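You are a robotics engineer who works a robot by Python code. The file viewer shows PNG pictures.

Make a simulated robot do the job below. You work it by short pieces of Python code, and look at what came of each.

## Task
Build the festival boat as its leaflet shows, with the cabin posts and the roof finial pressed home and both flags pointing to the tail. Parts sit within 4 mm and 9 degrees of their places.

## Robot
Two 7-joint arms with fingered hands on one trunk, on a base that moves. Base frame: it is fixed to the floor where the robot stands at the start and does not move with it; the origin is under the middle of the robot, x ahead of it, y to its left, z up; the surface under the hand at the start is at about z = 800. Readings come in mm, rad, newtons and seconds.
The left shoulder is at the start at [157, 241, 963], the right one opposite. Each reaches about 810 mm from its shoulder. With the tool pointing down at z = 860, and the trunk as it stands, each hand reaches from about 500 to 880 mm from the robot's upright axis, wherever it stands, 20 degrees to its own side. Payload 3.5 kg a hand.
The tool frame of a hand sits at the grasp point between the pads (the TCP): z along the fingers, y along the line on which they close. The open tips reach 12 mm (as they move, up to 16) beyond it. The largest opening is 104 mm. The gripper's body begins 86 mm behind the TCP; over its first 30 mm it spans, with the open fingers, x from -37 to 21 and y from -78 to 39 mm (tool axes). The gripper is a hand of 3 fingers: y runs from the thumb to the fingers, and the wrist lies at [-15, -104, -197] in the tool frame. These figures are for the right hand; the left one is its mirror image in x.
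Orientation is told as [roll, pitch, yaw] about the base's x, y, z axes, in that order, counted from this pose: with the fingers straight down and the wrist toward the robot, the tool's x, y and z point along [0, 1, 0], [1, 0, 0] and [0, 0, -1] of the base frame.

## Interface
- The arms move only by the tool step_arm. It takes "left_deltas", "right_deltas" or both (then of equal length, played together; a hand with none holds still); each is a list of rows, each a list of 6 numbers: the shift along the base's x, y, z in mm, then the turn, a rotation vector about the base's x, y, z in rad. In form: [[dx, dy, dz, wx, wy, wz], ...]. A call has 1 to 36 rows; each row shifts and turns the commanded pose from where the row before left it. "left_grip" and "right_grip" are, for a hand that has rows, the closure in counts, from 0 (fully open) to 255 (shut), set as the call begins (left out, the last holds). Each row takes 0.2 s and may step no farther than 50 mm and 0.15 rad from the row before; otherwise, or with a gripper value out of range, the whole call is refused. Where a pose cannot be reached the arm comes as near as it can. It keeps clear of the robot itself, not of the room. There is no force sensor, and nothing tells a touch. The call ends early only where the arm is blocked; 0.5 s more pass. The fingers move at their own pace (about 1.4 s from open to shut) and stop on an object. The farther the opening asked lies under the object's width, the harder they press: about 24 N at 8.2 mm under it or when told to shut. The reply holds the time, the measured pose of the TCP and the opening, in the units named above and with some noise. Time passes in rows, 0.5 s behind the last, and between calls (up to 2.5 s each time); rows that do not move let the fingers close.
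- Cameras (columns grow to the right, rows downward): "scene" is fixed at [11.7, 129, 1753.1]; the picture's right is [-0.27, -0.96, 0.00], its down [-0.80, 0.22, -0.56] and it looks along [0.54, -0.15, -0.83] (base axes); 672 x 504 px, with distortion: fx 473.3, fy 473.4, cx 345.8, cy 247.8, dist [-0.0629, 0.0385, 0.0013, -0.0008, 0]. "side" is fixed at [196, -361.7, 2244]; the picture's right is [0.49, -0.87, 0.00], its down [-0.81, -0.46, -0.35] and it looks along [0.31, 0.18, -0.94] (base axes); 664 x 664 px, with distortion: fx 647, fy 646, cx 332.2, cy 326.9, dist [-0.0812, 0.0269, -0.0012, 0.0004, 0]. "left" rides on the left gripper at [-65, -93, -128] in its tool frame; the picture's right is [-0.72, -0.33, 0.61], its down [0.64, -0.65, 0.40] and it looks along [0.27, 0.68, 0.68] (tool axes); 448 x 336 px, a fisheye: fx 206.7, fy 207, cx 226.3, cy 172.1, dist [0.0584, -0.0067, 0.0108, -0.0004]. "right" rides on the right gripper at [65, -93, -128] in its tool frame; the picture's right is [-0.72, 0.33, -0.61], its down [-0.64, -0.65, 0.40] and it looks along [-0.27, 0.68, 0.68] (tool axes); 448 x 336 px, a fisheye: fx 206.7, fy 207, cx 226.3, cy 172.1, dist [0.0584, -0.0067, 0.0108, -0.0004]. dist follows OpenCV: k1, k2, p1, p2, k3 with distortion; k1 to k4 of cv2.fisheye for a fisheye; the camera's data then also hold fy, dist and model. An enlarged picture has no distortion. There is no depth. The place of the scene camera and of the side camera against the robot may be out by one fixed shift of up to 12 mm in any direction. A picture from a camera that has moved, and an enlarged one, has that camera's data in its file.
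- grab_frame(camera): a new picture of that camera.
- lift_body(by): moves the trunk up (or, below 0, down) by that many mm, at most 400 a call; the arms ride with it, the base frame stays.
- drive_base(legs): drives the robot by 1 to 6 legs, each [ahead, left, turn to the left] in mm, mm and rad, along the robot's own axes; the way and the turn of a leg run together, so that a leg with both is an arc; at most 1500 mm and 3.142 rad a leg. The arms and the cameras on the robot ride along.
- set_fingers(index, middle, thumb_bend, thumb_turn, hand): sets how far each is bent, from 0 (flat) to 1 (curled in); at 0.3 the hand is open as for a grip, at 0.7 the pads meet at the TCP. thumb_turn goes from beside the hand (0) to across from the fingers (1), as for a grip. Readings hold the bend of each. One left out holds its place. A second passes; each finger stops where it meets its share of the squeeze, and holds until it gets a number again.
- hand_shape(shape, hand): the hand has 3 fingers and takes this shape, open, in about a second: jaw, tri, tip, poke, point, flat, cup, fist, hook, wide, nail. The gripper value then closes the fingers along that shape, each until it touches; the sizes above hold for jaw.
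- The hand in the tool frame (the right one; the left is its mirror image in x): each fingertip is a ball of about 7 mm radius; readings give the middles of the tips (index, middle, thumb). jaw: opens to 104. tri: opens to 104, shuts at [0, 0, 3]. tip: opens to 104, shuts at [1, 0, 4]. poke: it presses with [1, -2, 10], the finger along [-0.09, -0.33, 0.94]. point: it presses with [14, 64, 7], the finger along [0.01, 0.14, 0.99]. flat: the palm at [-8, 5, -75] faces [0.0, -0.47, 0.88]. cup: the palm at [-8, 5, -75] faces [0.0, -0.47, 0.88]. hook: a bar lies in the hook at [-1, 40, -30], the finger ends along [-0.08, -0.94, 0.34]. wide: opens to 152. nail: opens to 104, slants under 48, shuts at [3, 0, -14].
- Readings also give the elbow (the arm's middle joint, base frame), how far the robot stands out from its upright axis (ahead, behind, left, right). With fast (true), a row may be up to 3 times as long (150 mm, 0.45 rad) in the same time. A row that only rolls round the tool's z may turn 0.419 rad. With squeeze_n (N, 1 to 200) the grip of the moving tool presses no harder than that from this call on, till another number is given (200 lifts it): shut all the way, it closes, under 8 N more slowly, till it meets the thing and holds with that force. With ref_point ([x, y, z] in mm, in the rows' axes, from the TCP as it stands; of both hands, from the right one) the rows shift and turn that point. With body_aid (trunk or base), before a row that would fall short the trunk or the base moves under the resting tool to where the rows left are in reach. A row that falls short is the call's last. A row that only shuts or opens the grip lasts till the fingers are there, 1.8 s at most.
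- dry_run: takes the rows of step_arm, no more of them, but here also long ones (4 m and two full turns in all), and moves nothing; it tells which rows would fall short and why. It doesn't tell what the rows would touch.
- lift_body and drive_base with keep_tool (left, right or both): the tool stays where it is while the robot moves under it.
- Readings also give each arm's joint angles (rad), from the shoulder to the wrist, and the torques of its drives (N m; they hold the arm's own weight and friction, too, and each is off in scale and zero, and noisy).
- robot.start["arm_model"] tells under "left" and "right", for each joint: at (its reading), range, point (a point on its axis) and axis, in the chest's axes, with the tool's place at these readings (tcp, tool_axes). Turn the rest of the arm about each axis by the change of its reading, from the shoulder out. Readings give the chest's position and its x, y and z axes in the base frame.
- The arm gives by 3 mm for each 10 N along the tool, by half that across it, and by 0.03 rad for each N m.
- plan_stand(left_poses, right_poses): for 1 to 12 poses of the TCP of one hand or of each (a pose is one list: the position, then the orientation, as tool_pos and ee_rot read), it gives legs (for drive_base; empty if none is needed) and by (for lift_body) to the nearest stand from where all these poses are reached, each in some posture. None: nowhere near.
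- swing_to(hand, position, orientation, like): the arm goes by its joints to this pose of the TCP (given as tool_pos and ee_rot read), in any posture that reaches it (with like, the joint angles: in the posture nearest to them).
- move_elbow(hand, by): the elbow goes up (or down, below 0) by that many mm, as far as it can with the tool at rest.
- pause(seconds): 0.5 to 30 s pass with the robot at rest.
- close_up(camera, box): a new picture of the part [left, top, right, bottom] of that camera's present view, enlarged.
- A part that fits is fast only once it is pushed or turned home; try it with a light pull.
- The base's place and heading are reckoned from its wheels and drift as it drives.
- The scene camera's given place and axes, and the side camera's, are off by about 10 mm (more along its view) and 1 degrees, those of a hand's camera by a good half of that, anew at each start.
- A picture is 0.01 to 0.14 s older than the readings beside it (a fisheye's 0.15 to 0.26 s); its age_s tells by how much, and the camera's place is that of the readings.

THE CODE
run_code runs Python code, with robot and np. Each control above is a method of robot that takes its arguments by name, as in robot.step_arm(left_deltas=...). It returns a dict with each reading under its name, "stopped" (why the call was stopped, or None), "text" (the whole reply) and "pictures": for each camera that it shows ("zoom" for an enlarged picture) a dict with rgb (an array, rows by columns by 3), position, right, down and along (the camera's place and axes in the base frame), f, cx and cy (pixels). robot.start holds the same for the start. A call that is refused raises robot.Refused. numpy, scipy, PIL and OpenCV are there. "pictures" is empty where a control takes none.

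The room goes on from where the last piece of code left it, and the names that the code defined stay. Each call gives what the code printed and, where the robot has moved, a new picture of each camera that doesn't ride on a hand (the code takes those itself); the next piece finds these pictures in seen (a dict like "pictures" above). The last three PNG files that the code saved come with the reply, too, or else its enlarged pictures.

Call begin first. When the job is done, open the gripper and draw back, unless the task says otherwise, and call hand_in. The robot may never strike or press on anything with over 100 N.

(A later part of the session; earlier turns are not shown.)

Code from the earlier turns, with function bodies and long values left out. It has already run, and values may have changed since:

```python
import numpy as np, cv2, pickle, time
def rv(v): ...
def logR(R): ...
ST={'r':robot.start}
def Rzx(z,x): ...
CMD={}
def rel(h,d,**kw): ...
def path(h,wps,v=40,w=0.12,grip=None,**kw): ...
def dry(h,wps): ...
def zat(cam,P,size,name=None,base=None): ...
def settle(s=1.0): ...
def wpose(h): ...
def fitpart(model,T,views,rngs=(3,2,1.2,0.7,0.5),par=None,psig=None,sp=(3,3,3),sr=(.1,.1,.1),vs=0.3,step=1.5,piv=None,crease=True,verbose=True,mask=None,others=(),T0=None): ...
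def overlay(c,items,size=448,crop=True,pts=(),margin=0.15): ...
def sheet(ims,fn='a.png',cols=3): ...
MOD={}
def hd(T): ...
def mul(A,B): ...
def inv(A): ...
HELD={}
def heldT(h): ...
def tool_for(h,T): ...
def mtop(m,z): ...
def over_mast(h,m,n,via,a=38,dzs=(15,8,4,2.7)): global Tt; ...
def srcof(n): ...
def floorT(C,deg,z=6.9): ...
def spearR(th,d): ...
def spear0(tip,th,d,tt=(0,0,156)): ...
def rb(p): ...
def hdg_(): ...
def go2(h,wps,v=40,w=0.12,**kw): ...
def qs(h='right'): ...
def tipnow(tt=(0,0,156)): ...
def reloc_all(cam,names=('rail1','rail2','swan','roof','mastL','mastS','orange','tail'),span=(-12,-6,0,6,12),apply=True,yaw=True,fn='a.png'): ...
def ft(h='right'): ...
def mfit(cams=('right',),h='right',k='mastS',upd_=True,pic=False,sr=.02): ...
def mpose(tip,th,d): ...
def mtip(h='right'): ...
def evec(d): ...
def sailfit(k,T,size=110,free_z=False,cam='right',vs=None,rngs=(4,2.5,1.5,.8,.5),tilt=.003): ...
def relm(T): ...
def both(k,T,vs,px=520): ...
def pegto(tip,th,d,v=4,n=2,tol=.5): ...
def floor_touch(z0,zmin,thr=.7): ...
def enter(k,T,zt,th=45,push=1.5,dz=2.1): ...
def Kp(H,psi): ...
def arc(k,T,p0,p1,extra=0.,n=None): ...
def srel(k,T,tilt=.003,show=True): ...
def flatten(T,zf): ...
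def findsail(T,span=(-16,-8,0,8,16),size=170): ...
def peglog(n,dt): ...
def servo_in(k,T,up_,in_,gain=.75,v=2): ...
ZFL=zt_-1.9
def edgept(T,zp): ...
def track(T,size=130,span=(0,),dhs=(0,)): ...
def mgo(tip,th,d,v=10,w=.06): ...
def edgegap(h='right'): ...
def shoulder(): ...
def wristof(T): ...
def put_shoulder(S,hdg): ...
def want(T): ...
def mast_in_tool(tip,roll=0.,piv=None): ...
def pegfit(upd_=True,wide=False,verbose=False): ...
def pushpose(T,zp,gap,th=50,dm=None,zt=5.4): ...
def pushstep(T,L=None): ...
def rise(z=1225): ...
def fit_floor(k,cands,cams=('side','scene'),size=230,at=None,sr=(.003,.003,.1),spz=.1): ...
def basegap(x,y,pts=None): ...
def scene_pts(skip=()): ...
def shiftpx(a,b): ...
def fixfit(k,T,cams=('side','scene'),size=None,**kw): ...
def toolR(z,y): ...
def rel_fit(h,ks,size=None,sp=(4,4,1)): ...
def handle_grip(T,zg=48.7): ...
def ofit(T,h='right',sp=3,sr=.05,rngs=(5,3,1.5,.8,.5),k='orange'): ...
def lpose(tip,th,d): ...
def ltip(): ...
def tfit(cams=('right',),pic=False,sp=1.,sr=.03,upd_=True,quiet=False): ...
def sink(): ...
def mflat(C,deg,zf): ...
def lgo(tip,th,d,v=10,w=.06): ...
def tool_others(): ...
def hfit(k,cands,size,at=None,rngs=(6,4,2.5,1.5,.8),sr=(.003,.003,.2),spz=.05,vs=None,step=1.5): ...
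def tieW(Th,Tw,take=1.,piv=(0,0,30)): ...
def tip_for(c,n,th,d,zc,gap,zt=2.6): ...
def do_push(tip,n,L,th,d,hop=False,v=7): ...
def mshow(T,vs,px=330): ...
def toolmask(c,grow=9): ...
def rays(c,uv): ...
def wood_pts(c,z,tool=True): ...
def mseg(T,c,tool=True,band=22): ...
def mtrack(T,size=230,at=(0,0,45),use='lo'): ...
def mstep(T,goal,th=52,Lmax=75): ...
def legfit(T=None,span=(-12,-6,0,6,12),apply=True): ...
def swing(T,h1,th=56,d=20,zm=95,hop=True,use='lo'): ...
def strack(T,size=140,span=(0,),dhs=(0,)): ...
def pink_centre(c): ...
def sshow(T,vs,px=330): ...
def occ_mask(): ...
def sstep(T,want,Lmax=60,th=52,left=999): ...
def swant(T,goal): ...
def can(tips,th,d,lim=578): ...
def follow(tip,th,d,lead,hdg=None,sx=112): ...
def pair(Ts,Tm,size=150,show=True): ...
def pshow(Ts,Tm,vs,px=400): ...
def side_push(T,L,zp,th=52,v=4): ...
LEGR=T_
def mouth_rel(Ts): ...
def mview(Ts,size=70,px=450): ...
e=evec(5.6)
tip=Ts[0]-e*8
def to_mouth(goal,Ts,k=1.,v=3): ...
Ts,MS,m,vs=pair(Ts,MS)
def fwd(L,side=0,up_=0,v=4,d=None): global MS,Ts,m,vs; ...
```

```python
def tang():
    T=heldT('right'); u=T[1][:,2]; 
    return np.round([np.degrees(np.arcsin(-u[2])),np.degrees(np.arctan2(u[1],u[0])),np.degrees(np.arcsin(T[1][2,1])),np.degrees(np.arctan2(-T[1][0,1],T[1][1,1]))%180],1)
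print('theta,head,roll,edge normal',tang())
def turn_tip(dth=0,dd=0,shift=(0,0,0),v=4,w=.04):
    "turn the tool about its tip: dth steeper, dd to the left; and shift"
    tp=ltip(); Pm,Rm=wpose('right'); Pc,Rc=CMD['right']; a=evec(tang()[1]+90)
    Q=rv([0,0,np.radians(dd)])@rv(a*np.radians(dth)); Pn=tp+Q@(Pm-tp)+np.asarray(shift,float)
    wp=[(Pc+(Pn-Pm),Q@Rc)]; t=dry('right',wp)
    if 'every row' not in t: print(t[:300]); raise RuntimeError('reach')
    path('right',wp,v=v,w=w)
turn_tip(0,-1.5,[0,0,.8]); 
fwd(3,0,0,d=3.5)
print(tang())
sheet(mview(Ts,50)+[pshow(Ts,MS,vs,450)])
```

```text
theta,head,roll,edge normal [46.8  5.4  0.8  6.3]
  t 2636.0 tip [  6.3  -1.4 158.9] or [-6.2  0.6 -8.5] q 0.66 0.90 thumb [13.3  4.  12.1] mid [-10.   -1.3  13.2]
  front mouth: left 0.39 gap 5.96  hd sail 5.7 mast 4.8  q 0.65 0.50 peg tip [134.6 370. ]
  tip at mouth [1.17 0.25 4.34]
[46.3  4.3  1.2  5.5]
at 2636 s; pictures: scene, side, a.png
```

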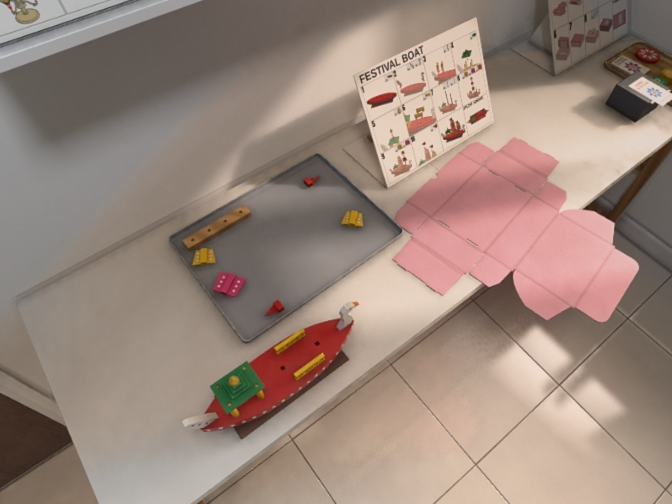

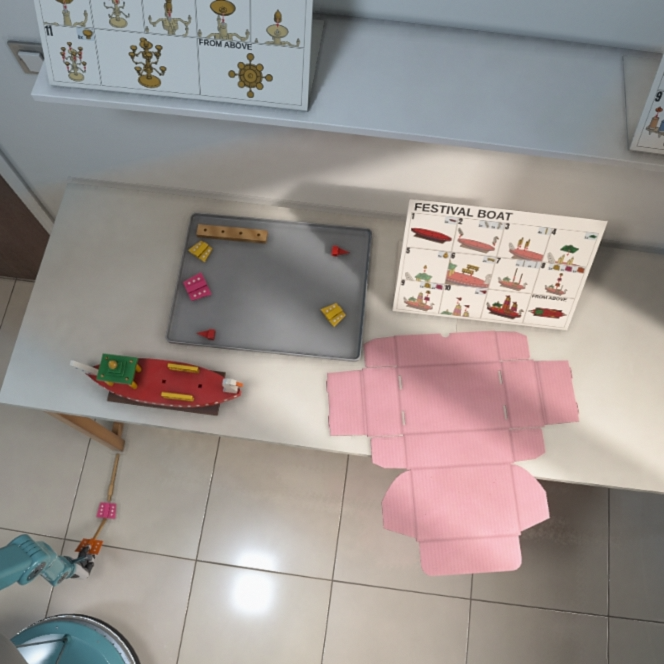

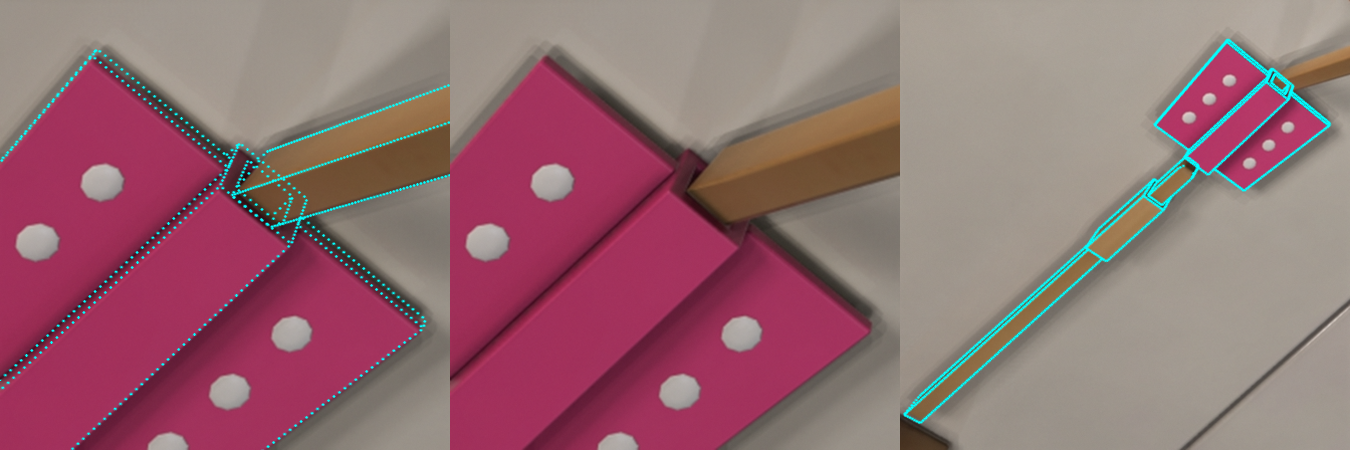

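```python
fwd(4,0,-.3,d=4.)
print(tang())
if abs(m[0])<.8:
    fwd(7,0,0,d=4.5)
print(tang())
v4=zat('right',MS[0]-15*MS[1][:,2],50)
sheet([mview(Ts,50)[1],overlay(v4,[],450,crop=False),pshow(Ts,MS,vs,450)])
```

```text
t 2637.2 tip [  6.   -1.4 158.8] or [-6.2  0.6 -8.6] q 0.69 0.88 thumb [13.3  4.  12.1] mid [-10.   -1.3  13.2]
  front mouth: left -0.26 gap 0.94  hd sail 5.1 mast 4.8  q 0.63 0.60 peg tip [135.  369.9]
  tip at mouth [0.45 0.19 4.92]
[46.3  4.4  1.1  5.5]
  t 2638.6 tip [  6.   -1.5 158.9] or [-6.2  0.6 -8.5] q 0.66 0.93 thumb [13.3  4.  12.1] mid [-10.   -1.3  13.1]
  front mouth: left -0.33 gap -5.25  hd sail 6.1 mast 5.0  q 0.61 0.62 peg tip [135.4 369.6]
  tip at mouth [0.62 0.34 4.24]
[46.3  4.4  1.4  5.9]
at 2639 s; pictures: scene, side, a.png
```

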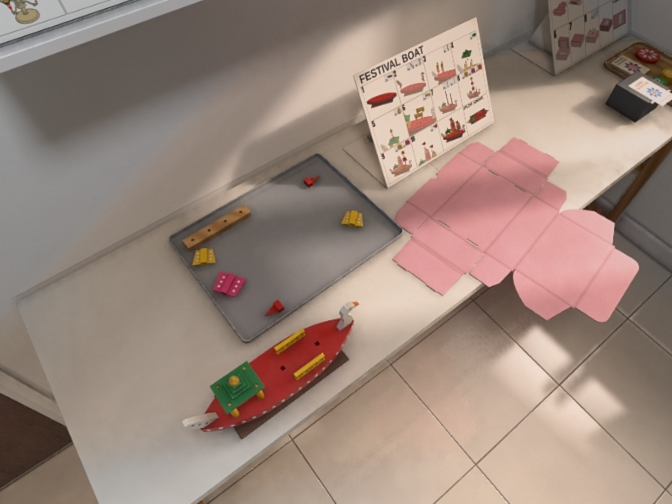

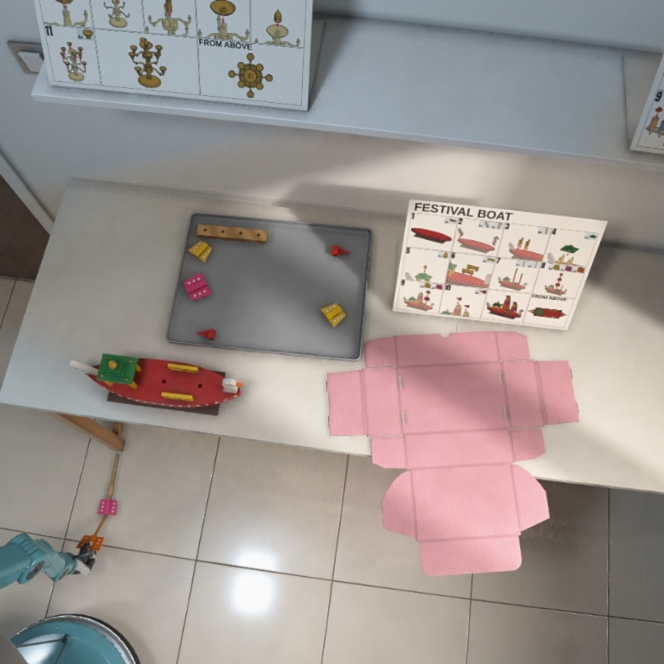

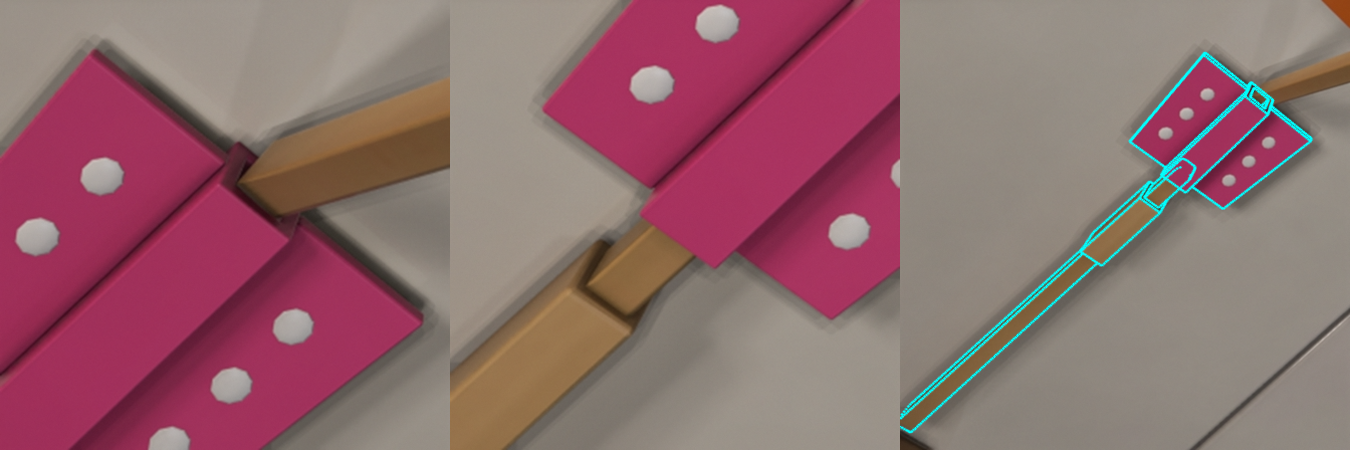

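```python
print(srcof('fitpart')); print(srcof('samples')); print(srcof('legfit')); print({k:(type(v),getattr(v,'shape',None)) for k,v in MOD['pink2'].items()})
rel('right',evec(4.8)*15,v=5); settle(.5); tfit()
Ts=(Ts[0]+evec(5)*15,Ts[1]); Ts,q,vs=strack(Ts); print(mouth_rel(Ts))
vm=zat('right',MS[0]+55*MS[1][:,2],260)
v4=zat('right',MS[0]+143*MS[1][:,2],70)
sheet([mview(Ts,80)[1],pshow(Ts,MS,[vm],450),pshow(Ts,MS,[v4],450)])
```

```text
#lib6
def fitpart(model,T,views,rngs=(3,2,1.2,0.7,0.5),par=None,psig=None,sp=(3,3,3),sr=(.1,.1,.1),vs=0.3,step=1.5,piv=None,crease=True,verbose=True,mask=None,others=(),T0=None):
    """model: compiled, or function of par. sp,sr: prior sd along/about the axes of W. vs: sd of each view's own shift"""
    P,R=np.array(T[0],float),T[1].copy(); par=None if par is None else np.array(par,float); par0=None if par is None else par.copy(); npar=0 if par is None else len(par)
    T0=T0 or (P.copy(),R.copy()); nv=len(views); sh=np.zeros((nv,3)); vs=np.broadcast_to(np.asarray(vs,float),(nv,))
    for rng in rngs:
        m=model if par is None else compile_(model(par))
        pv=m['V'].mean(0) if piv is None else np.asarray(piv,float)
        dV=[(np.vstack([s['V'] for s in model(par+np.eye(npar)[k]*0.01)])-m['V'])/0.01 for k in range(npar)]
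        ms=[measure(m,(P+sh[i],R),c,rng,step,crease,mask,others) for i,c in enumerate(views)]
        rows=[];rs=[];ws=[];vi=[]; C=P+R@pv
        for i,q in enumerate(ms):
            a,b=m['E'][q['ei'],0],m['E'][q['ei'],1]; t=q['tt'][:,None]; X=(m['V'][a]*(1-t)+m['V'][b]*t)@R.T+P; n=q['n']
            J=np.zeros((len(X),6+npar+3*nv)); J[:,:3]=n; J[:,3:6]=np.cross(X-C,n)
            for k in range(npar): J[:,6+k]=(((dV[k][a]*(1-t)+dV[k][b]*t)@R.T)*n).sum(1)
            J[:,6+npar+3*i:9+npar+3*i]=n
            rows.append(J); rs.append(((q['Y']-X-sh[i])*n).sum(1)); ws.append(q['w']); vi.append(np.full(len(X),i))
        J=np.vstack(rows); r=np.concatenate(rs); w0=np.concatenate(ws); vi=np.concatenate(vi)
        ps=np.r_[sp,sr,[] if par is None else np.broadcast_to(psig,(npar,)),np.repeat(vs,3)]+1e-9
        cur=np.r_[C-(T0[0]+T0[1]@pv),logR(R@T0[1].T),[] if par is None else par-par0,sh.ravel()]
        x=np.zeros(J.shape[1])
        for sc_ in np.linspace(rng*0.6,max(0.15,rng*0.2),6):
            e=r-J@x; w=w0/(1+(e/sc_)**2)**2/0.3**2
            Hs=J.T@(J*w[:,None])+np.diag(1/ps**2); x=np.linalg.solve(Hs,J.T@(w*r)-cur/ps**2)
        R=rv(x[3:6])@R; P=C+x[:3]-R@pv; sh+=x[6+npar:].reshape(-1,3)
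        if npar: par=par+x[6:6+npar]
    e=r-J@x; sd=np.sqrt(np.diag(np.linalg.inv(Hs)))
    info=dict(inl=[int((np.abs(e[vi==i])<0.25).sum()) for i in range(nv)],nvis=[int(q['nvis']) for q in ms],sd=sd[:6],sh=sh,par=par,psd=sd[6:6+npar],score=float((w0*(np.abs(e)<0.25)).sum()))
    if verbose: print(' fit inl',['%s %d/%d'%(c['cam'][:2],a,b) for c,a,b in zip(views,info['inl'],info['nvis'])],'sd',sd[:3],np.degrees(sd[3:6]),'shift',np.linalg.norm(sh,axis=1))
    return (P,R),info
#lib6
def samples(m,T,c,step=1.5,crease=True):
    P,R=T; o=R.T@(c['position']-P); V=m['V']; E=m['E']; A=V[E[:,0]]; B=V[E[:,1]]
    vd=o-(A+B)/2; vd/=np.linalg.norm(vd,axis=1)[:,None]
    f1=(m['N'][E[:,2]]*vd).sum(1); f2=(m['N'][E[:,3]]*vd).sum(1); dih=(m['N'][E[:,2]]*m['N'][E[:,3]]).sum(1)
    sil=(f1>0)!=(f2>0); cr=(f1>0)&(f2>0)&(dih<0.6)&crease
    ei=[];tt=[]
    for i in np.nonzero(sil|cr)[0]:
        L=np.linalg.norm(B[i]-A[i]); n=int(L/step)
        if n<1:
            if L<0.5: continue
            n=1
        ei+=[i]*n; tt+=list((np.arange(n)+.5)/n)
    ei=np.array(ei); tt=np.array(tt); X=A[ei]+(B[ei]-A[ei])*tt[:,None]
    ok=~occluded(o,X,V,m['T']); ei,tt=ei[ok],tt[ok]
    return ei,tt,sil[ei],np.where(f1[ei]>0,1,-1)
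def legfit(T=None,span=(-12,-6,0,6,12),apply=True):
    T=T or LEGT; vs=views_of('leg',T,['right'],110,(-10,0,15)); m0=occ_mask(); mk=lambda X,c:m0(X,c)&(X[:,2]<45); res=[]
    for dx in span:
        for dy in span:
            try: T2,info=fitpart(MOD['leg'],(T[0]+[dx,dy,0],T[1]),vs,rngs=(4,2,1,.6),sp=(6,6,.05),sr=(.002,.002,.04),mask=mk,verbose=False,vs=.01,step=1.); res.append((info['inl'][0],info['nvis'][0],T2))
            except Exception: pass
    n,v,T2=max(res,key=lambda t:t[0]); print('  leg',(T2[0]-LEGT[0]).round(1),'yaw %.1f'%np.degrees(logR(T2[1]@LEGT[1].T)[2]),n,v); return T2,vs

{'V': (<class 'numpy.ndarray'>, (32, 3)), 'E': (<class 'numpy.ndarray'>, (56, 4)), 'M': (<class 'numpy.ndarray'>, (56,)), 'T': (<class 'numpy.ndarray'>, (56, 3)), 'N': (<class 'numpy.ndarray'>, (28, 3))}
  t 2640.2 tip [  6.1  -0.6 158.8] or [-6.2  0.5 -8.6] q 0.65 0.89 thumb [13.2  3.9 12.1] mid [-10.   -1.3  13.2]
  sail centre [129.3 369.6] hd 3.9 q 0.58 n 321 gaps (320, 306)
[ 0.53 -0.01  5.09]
at 2640 s; pictures: scene, side, a.png
```

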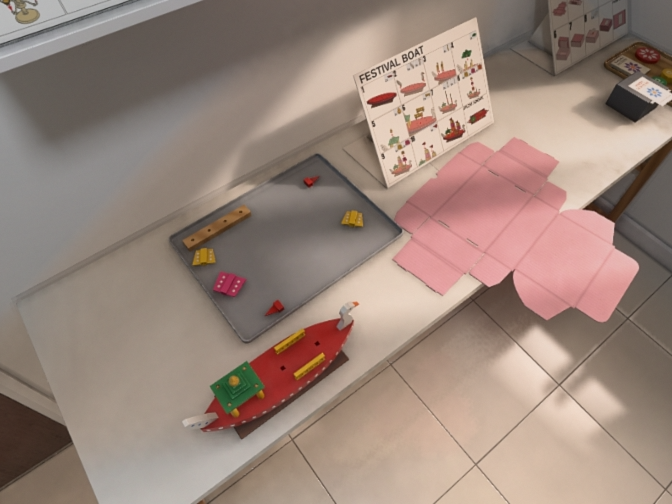

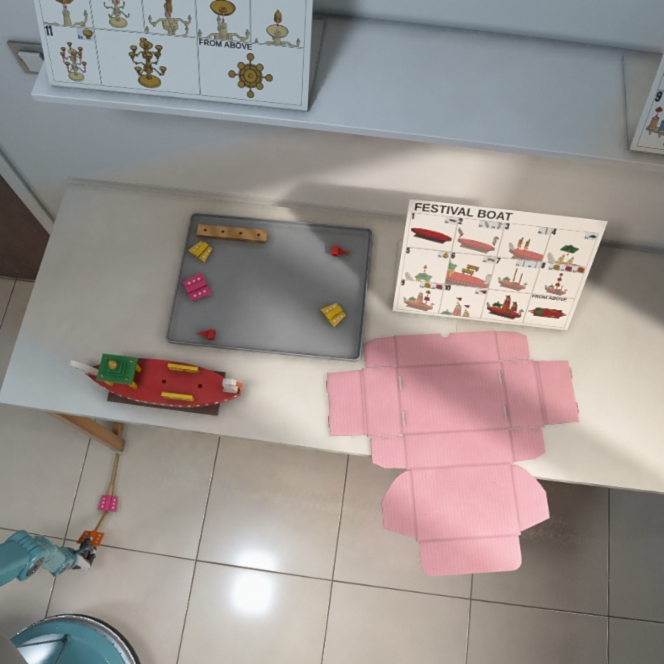

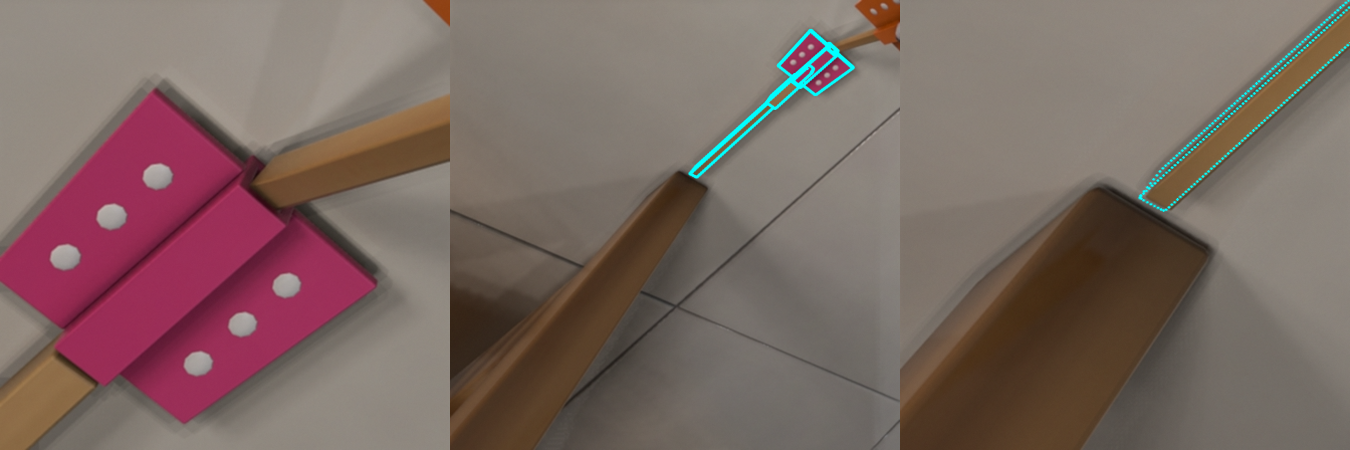

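```python
rel('right',evec(4.8)*10+[0,0,-.7],v=4); settle(.5); tfit()
Ts=(Ts[0]+evec(5)*10,Ts[1]); Ts,q,vs=strack(Ts); print(mouth_rel(Ts))
MS=mflat(Ts[0]+evec(hd(Ts))*49.8,4.8,ZFL)
vm=zat('right',MS[0]+55*MS[1][:,2],220)
T2,q,_,i=hfit('mastS',[MS],220,vs=[vm],rngs=(3,1.5,.8,.5),sr=(.003,.003,.05),step=1.); print(q,T2[0],hd(T2),MS[0]); MS=mflat(T2[0],hd(T2),ZFL)
v4=zat('right',MS[0]+143*MS[1][:,2],70)
sheet([mview(Ts,80)[1],pshow(Ts,MS,[vm],450),overlay(v4,[],450,crop=False)])
print('top end',MS[0]+143*MS[1][:,2],'leg',LEGR[0],np.degrees(logR(LEGR[1])))
```

```text
t 2641.6 tip [  7.3  -1.5 158.7] or [-6.   0.3 -8.6] q 0.66 0.87 thumb [13.2  3.6 12.1] mid [-10.2  -1.4  13.3]
  sail centre [138.8 369.4] hd 3.4 q 0.60 n 304 gaps (320, 306)
[ 3.62 -1.19  4.26]
0.4273204903677758 [161.59 370.49   7.99] 5.328418414854923 [163.58 370.85   7.99]
top end [303.95 383.77   5.7 ] leg [324.82 389.42   1.69] [0.01 0.01 2.23]
at 2642 s; pictures: scene, side, a.png
```

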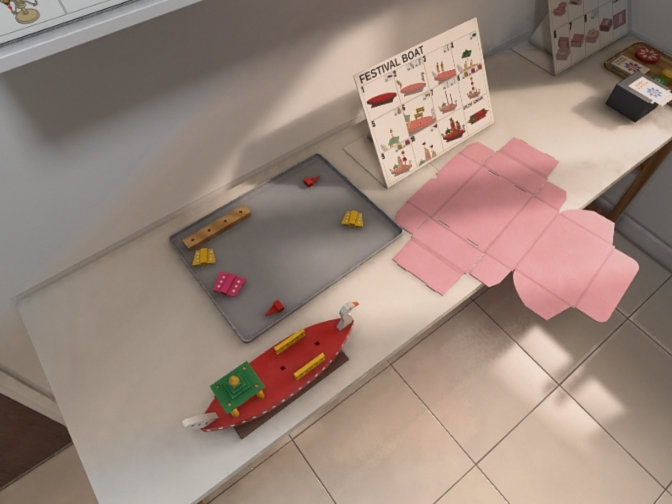

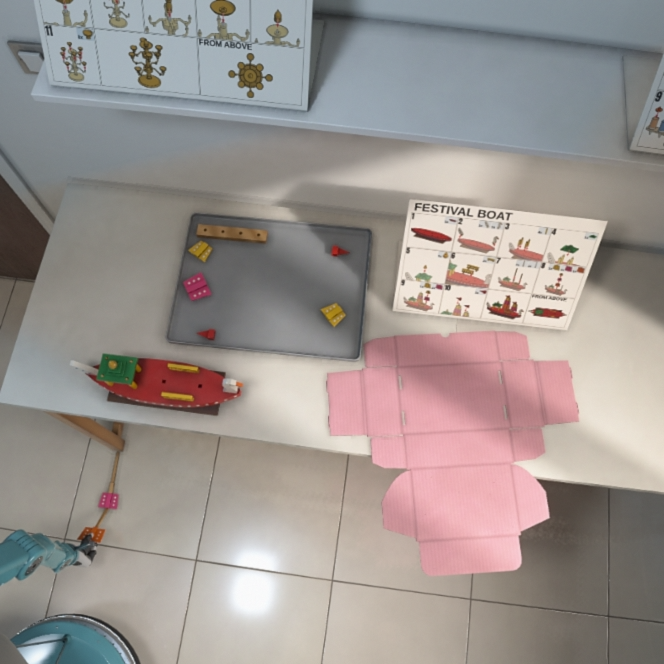

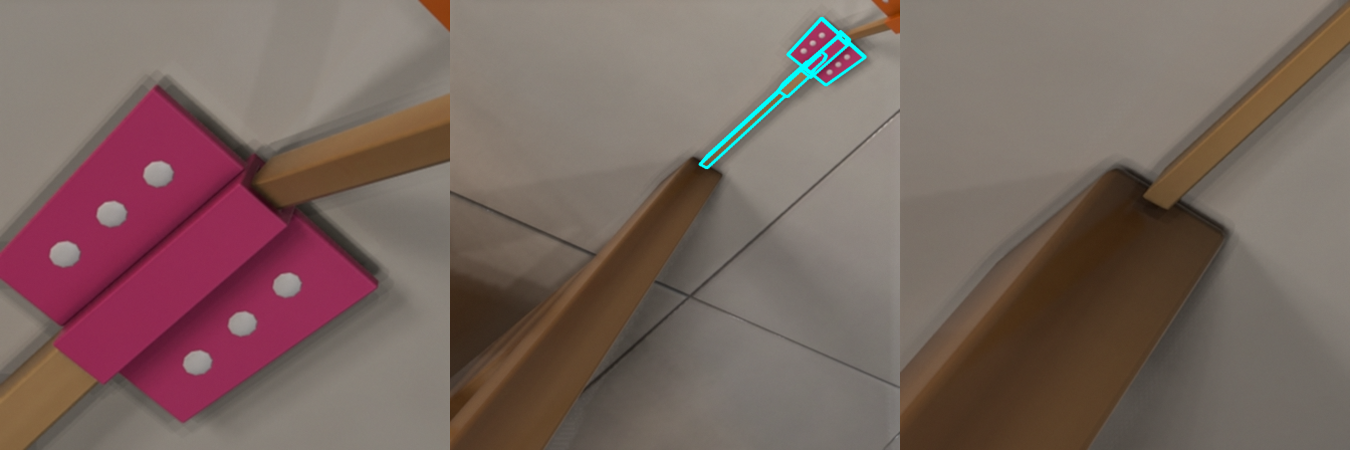

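```python
tfit(); Ts,q,vs=strack(Ts); print(mouth_rel(Ts), tang())
v4=zat('right',MS[0]+143*MS[1][:,2],36)
sheet(mview(Ts,30,500)+[overlay(v4,[],500,crop=False)])
```

```text
t 2641.6 tip [  7.4  -1.5 158.7] or [-6.   0.3 -8.6] q 0.63 0.86 thumb [13.1  3.6 12.1] mid [-10.2  -1.4  13.4]
  sail centre [138.8 369.4] hd 3.5 q 0.59 n 303 gaps (320, 306)
[ 3.66 -1.2   4.31] [46.2  3.6  1.4  5.1]
at 2642 s; pictures: a.png
```

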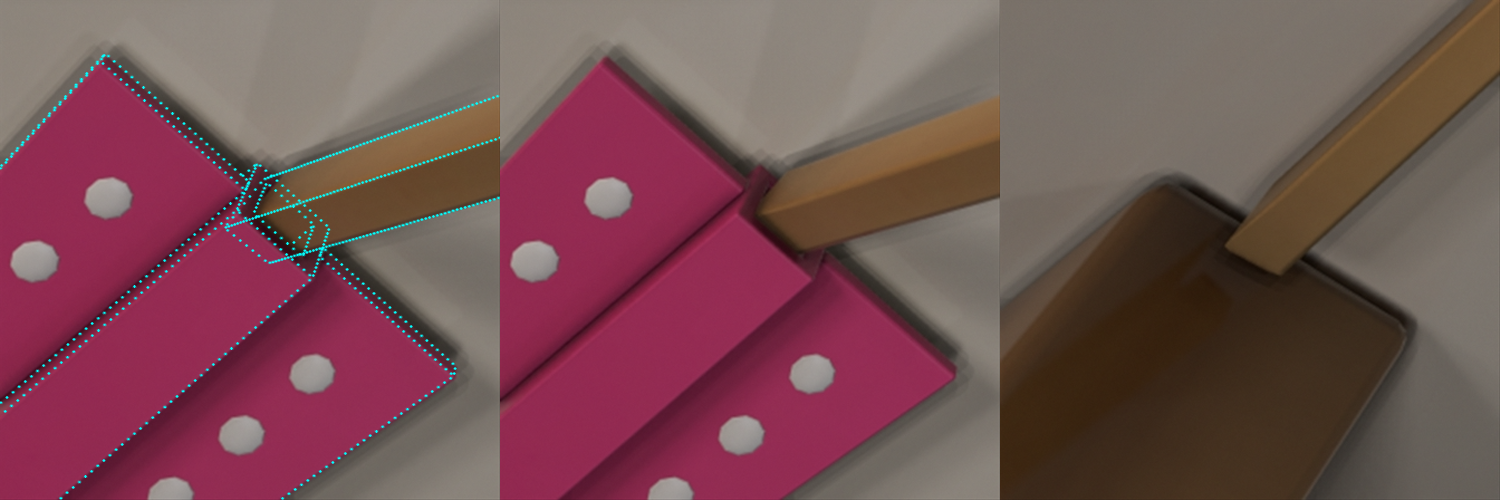

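```python
T=heldT('right'); To=mul(wpose('right'),ST['oin'])
v5=zat('right',T[0]+20*T[1][:,2],70)
sheet([overlay(v5,[(MOD['mastL'],T),(MOD['orange'],To)],600,crop=False),overlay(v5,[],600,crop=False)])
print(np.unique(MOD['mastL']['V'][:,2].round(1)), np.unique(MOD['orange']['V'][:,2].round(1)), np.unique(MOD['mastS']['V'][:,2].round(1)),np.unique(MOD['pink2']['V'].round(1),axis=0)[-16:])
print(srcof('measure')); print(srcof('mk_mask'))
```

```text
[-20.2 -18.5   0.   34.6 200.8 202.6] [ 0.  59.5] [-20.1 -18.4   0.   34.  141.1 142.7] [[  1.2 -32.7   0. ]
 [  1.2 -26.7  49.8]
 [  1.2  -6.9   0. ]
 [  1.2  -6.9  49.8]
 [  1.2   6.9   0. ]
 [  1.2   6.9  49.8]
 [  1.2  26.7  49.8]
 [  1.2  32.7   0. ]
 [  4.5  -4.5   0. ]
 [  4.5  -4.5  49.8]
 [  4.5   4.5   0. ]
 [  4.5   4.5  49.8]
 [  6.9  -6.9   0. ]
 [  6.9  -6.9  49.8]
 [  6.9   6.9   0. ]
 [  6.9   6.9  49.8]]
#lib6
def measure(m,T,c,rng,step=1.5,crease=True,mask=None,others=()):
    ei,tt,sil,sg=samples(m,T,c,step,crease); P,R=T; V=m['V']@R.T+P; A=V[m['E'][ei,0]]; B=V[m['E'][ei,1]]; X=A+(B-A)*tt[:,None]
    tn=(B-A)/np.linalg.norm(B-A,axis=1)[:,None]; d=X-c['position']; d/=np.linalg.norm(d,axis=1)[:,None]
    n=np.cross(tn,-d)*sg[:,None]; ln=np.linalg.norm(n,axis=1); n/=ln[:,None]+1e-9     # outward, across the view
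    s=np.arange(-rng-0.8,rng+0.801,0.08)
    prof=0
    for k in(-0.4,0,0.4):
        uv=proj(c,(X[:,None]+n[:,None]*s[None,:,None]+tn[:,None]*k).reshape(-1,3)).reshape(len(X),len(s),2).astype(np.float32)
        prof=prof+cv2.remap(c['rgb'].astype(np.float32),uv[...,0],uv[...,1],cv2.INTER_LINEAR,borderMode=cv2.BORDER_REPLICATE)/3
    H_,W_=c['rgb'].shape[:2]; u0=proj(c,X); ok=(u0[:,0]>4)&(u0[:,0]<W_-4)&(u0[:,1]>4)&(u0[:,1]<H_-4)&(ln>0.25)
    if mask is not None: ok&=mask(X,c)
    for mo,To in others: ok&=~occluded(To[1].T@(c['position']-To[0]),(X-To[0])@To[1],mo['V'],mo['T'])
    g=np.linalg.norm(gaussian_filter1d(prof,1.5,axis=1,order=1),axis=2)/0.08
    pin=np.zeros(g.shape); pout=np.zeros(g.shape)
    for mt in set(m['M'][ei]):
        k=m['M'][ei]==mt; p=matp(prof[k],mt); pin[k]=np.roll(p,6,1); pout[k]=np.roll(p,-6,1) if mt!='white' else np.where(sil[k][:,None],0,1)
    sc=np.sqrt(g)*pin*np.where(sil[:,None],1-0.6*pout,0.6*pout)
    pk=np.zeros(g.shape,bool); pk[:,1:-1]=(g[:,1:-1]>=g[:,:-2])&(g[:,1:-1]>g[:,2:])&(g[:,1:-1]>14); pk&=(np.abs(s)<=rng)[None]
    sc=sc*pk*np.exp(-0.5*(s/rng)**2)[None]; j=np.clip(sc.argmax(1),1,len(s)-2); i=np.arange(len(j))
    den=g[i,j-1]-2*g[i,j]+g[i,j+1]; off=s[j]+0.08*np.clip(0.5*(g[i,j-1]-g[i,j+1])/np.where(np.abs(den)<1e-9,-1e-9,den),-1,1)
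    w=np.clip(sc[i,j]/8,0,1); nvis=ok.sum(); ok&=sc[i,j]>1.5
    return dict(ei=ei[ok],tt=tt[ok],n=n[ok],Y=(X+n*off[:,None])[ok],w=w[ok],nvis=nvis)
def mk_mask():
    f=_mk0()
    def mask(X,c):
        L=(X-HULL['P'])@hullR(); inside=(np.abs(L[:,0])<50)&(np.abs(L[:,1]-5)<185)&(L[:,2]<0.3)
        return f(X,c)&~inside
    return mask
at 2642 s; pictures: a.png
```

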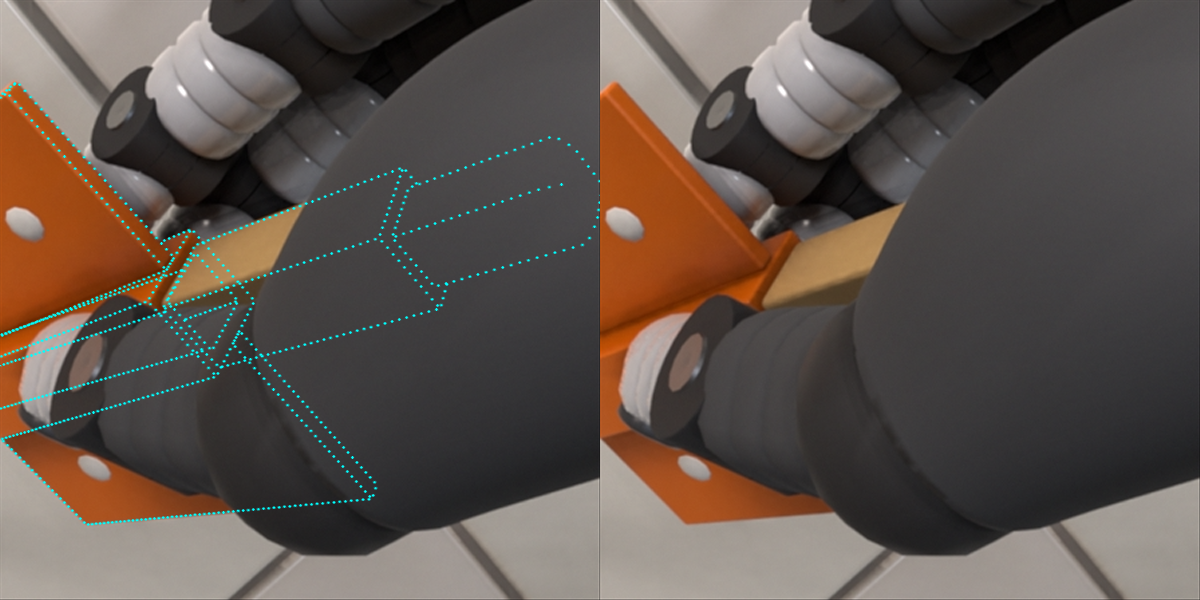

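```python
TG={}
TG['e']=evec(4.6); TG['a']=evec(94.6); TG['K0']=Ts[0]+np.array([0,0,4.5]); TG['th0']=46.3; TG['cmd0']=(CMD['right'][0].copy(),CMD['right'][1].copy()); TG['W0']=wpose('right'); TG['adj']=np.zeros(3)
def Kof(psi):
    p=np.radians(psi); return TG['K0']+TG['e']*(193-193*np.cos(p)+5.4*np.sin(p))+np.array([0,0,193*np.sin(p)+11.4*(np.cos(p)-1)])
def uof(th): t=np.radians(th); return TG['e']*np.cos(t)-np.array([0,0,np.sin(t)])
def smax(al):
    a=np.radians(max(al,.5)); return min(30,9*np.sin(a) if al>27.3 else (9-8*np.cos(a))/np.sin(a))
def tgpose(psi,th,s):
    C0=TG['K0']+smax(TG['th0'])*uof(TG['th0']); C=Kof(psi)+s*uof(th)+TG['adj']; Q=rv(TG['a']*np.radians(th-TG['th0']))
    Pm,Rm=TG['W0']; Pc,Rc=TG['cmd0']; return Pc+(C+Q@(Pm-C0)-Pm),Q@Rc
def chainT(psi):
    sg=min(2.6,psi*3); z=uof(psi+sg); R=Rzx(z,np.cross(z,TG['a'])); Ts_=(Kof(psi)+TG['adj']*0-4.5*R[:,0],R); z2=uof(psi-sg*.35); return Ts_,(Ts_[0]+49.8*z,Rzx(z2,np.cross(z2,TG['a'])))
def tgview(psi,px=380,fit=True):
    Ts_,Tm_=chainT(psi); T=heldT('right')
    v=zat('right',Ts_[0]+22*Ts_[1][:,2],80); v2=zat('right',T[0]+36*T[1][:,2],24); v3=zat('right',Tm_[0]+135*Tm_[1][:,2],70)
    if fit:
        T2,i=fitpart(MOD['pink2'],Ts_,[v],rngs=(4,2.5,1.5,.8,.5),sp=(4,4,4),sr=(.05,.05,.05),mask=occ_mask(),verbose=False,vs=.01,step=1.,others=[(MOD['mastL'],T)],piv=(0,0,0))
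        d=T2[0]-Ts_[0]; TG['Ts']=T2
        print('  sail vs plan: fwd %.1f left %.1f up %.1f pitch %.1f (plan %.1f) hd %.1f roll %.1f q %.2f'%(d@TG['e'],d@TG['a'],d[2],np.degrees(np.arcsin(-T2[1][2,2])),psi+min(2.6,psi*3),hd(T2),np.degrees(np.arcsin(T2[1][2,1])),i['inl'][0]/i['nvis'][0]))
    return [overlay(v,[],px,crop=False),overlay(v2,[(MOD['mastL'],T)],px,crop=False),overlay(v3,[(MOD['mastS'],Tm_)],px,crop=False)]
def tgstep(psi,th,dl,s=None,v=4):
    al=th-psi-min(2.6,psi*3); s=(smax(al) if s is None else s); wp=[tgpose(psi,th,s+dl)]; t=dry('right',wp)
    if 'every row' not in t: print(t[:300]); raise RuntimeError('reach')
    path('right',wp,v=v,w=.03); settle(.5); TG['st']=(psi,th,s,dl); print('psi %.1f th %.1f alpha %.1f s %.1f'%(psi,th,al,s),'t',ST['r']['time_s'],ft())
# keep the last good in-hand pose of the tool
Tl=HELD['right'][1]; print(HELD['right'][0],(Tl[0]+202.6*Tl[1][:,2]).round(1))
print(chainT(0)[0][1].round(2),Ts[1].round(2))
ims=[]
tgstep(1.5,45.5,.5); ims+=tgview(1.5)
tgstep(3.5,44,1.); ims+=tgview(3.5)
sheet(ims)
```

```text
mastO [  7.4  -1.5 158.7]
[[ 0.    0.08  1.  ]
 [-0.   -1.    0.08]
 [ 1.   -0.    0.  ]] [[ 0.    0.06  1.  ]
 [ 0.   -1.    0.06]
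 [ 1.    0.    0.  ]]
psi 1.5 th 45.5 alpha 41.4 s 6.0 t 2642.8 ([[8.6, 8.0, 3.8], [-7.9, 10.0, 5.0], [0.1, -12.4, 2.9]], 3.4)
  sail vs plan: fwd 1.8 left -1.7 up -2.4 pitch 4.2 (plan 4.1) hd 6.0 roll -0.2 q 0.84
psi 3.5 th 44.0 alpha 37.9 s 5.5 t 2644.1 ([[8.6, 8.0, 3.8], [-7.9, 10.0, 5.0], [0.1, -12.4, 2.9]], 3.4)
  sail vs plan: fwd 1.3 left -1.3 up -12.6 pitch 0.5 (plan 6.1) hd 5.7 roll -0.1 q 0.81
at 2644 s; pictures: scene, side, a.png
```

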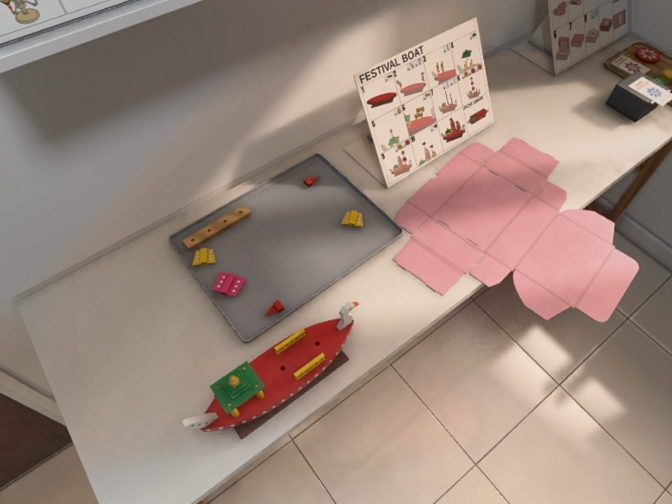

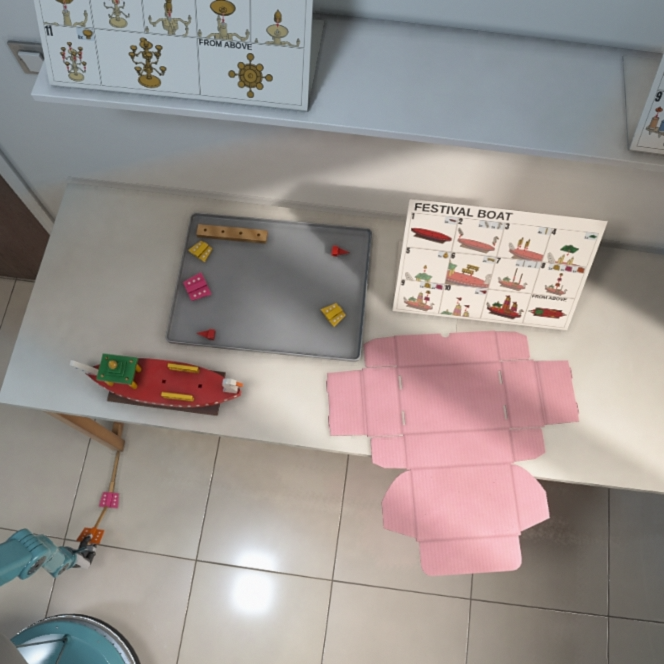

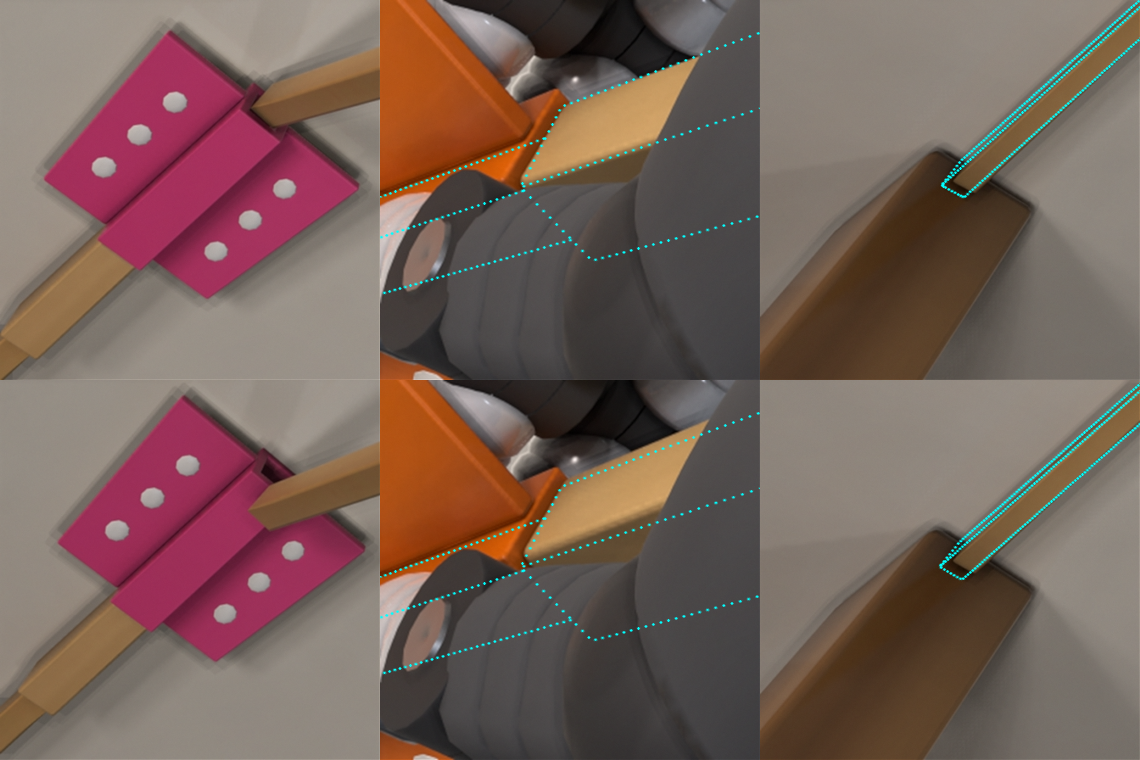

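```python
o_old=ST['oin']; tfit(); print('orange rot change deg',np.degrees(logR(ST['oin'][1]@o_old[1].T)).round(2), np.degrees(logR(ST['oin'][1])).round(2))
Ts,q,vs=strack(Ts); print(mouth_rel(Ts), tang(), 'K0',TG['K0'],Ts[0])
print(np.unique(MOD['mastL']['V'].round(1),axis=0)[[ (abs(v[2])>200) for v in np.unique(MOD['mastL']['V'].round(1),axis=0)]])
v4=zat('right',MS[0]+143*MS[1][:,2],36)
sheet(mview(Ts,30,500)+[overlay(v4,[],500,crop=False)])
```

```text
t 2644.1 tip [  4.2  -3.2 158.8] or [-5.9  0.4 -8.7] q 0.65 0.90 thumb [13.1  3.5 12.3] mid [-10.2  -1.4  13.3]
orange rot change deg [0.69 0.11 0.07] [ -1.27   4.02 -82.15]
  sail centre [139.6 368.8] hd 5.7 q 0.63 n 316 gaps (316, 303)
[ 3.88  2.82 17.04] [43.4  4.9  1.1  6. ] K0 [113.84 367.83  13.09] [114.71 366.32   8.59]
[[ -3.9  -3.9 200.8]
 [ -3.9   3.9 200.8]
 [ -2.8  -2.8 202.6]
 [ -2.8   2.8 202.6]
 [  2.8  -2.8 202.6]
 [  2.8   2.8 202.6]
 [  3.9  -3.9 200.8]
 [  3.9   3.9 200.8]]
at 2644 s; pictures: a.png
```

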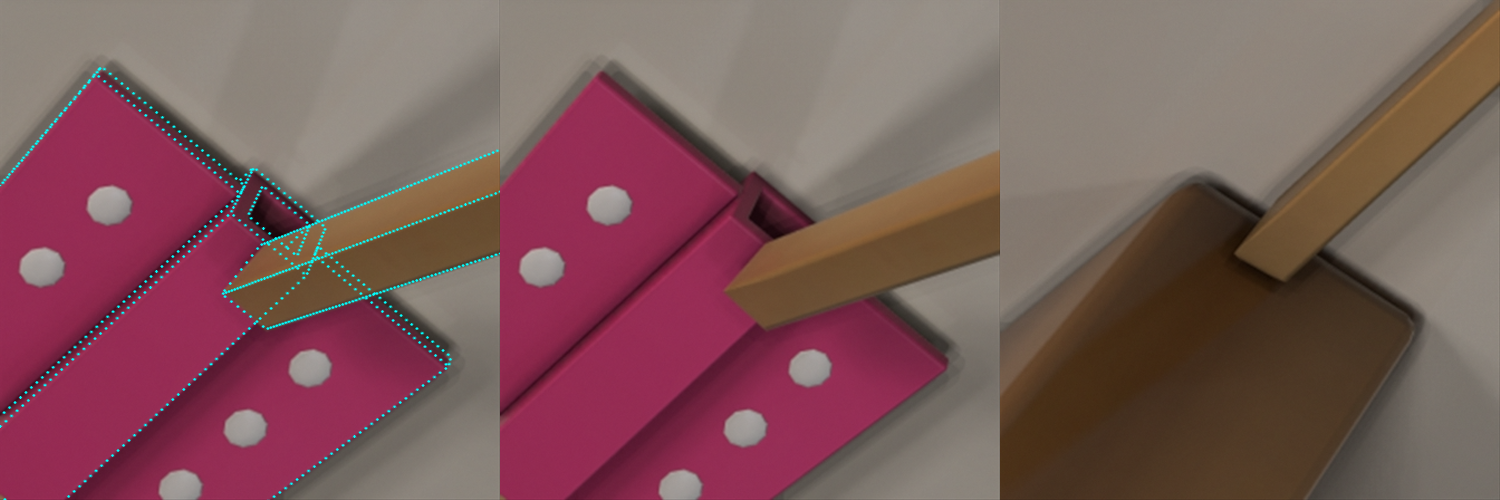

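```python
rel('right',[0,0,5],v=5); rel('right',-evec(5)*15,v=8); 
tip=Ts[0]-evec(5.5)*7; tip[2]=ZFL+9; settle(.5); tfit(); lgo(tip,45.5,5.0,v=5); settle(.5); tfit()
print(np.degrees(logR(ST['oin'][1])).round(2)); Tr=mul(inv(ST['oin']),HELD['right'][1]); print('mast in orange',Tr[0].round(2),Tr[1][:,2].round(4), (Tr[0]+202.6*Tr[1][:,2]).round(2))
Ts,q,vs=strack(Ts); print(mouth_rel(Ts), tang())
for th in (44,43,42,41,40):
    tp_=Ts[0].copy(); tp_[2]=ZFL+4; P,R=tool_for('right',lpose(tp_,th,5)); print(th,dry('right',[(P,R)])[:150])
sheet(mview(Ts,30,500))
```

```text
t 2646.0 tip [  4.1  -3.6 158.9] or [-6.2  0.6 -8.6] q 0.70 0.97 thumb [13.2  3.9 12.3] mid [-10.1  -1.3  13.2]
  t 2647.7 tip [  4.1  -3.8 158.9] or [-6.2  0.6 -8.6] q 0.67 0.96 thumb [13.2  3.9 12.3] mid [-10.   -1.3  13.2]
[ -1.15   4.23 -82.9 ]
mast in orange [  0.53   0.06 -34.74] [-0.01 -0.    1.  ] [ -0.86  -0.15 167.85]
  sail centre [139.7 369.3] hd 5.6 q 0.68 n 351 gaps (317, 304)
[-6.41  1.01  9.05] [45.4  5.   0.1  5.1]
44 every row is in reach
right fingertips at the last pose, as now bent (base frame): [[-156.0, 330.0, 109.0], [-168.0, 343.0, 106.0], [-152.0, 345.0, 12
43 every row is in reach
right fingertips at the last pose, as now bent (base frame): [[-158.0, 329.0, 107.0], [-169.0, 342.0, 104.0], [-153.0, 344.0, 12
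42 every row is in reach
right fingertips at the last pose, as now bent (base frame): [[-159.0, 328.0, 105.0], [-171.0, 341.0, 102.0], [-155.0, 343.0, 12
41 every row is in reach
right fingertips at the last pose, as now bent (base frame): [[-161.0, 328.0, 103.0], [-172.0, 340.0, 100.0], [-157.0, 342.0, 11
40 every row is in reach
right fingertips at the last pose, as now bent (base frame): [[-162.0, 327.0, 101.0], [-173.0, 340.0, 98.0], [-158.0, 341.0, 116
at 2648 s; pictures: scene, side, a.png
```

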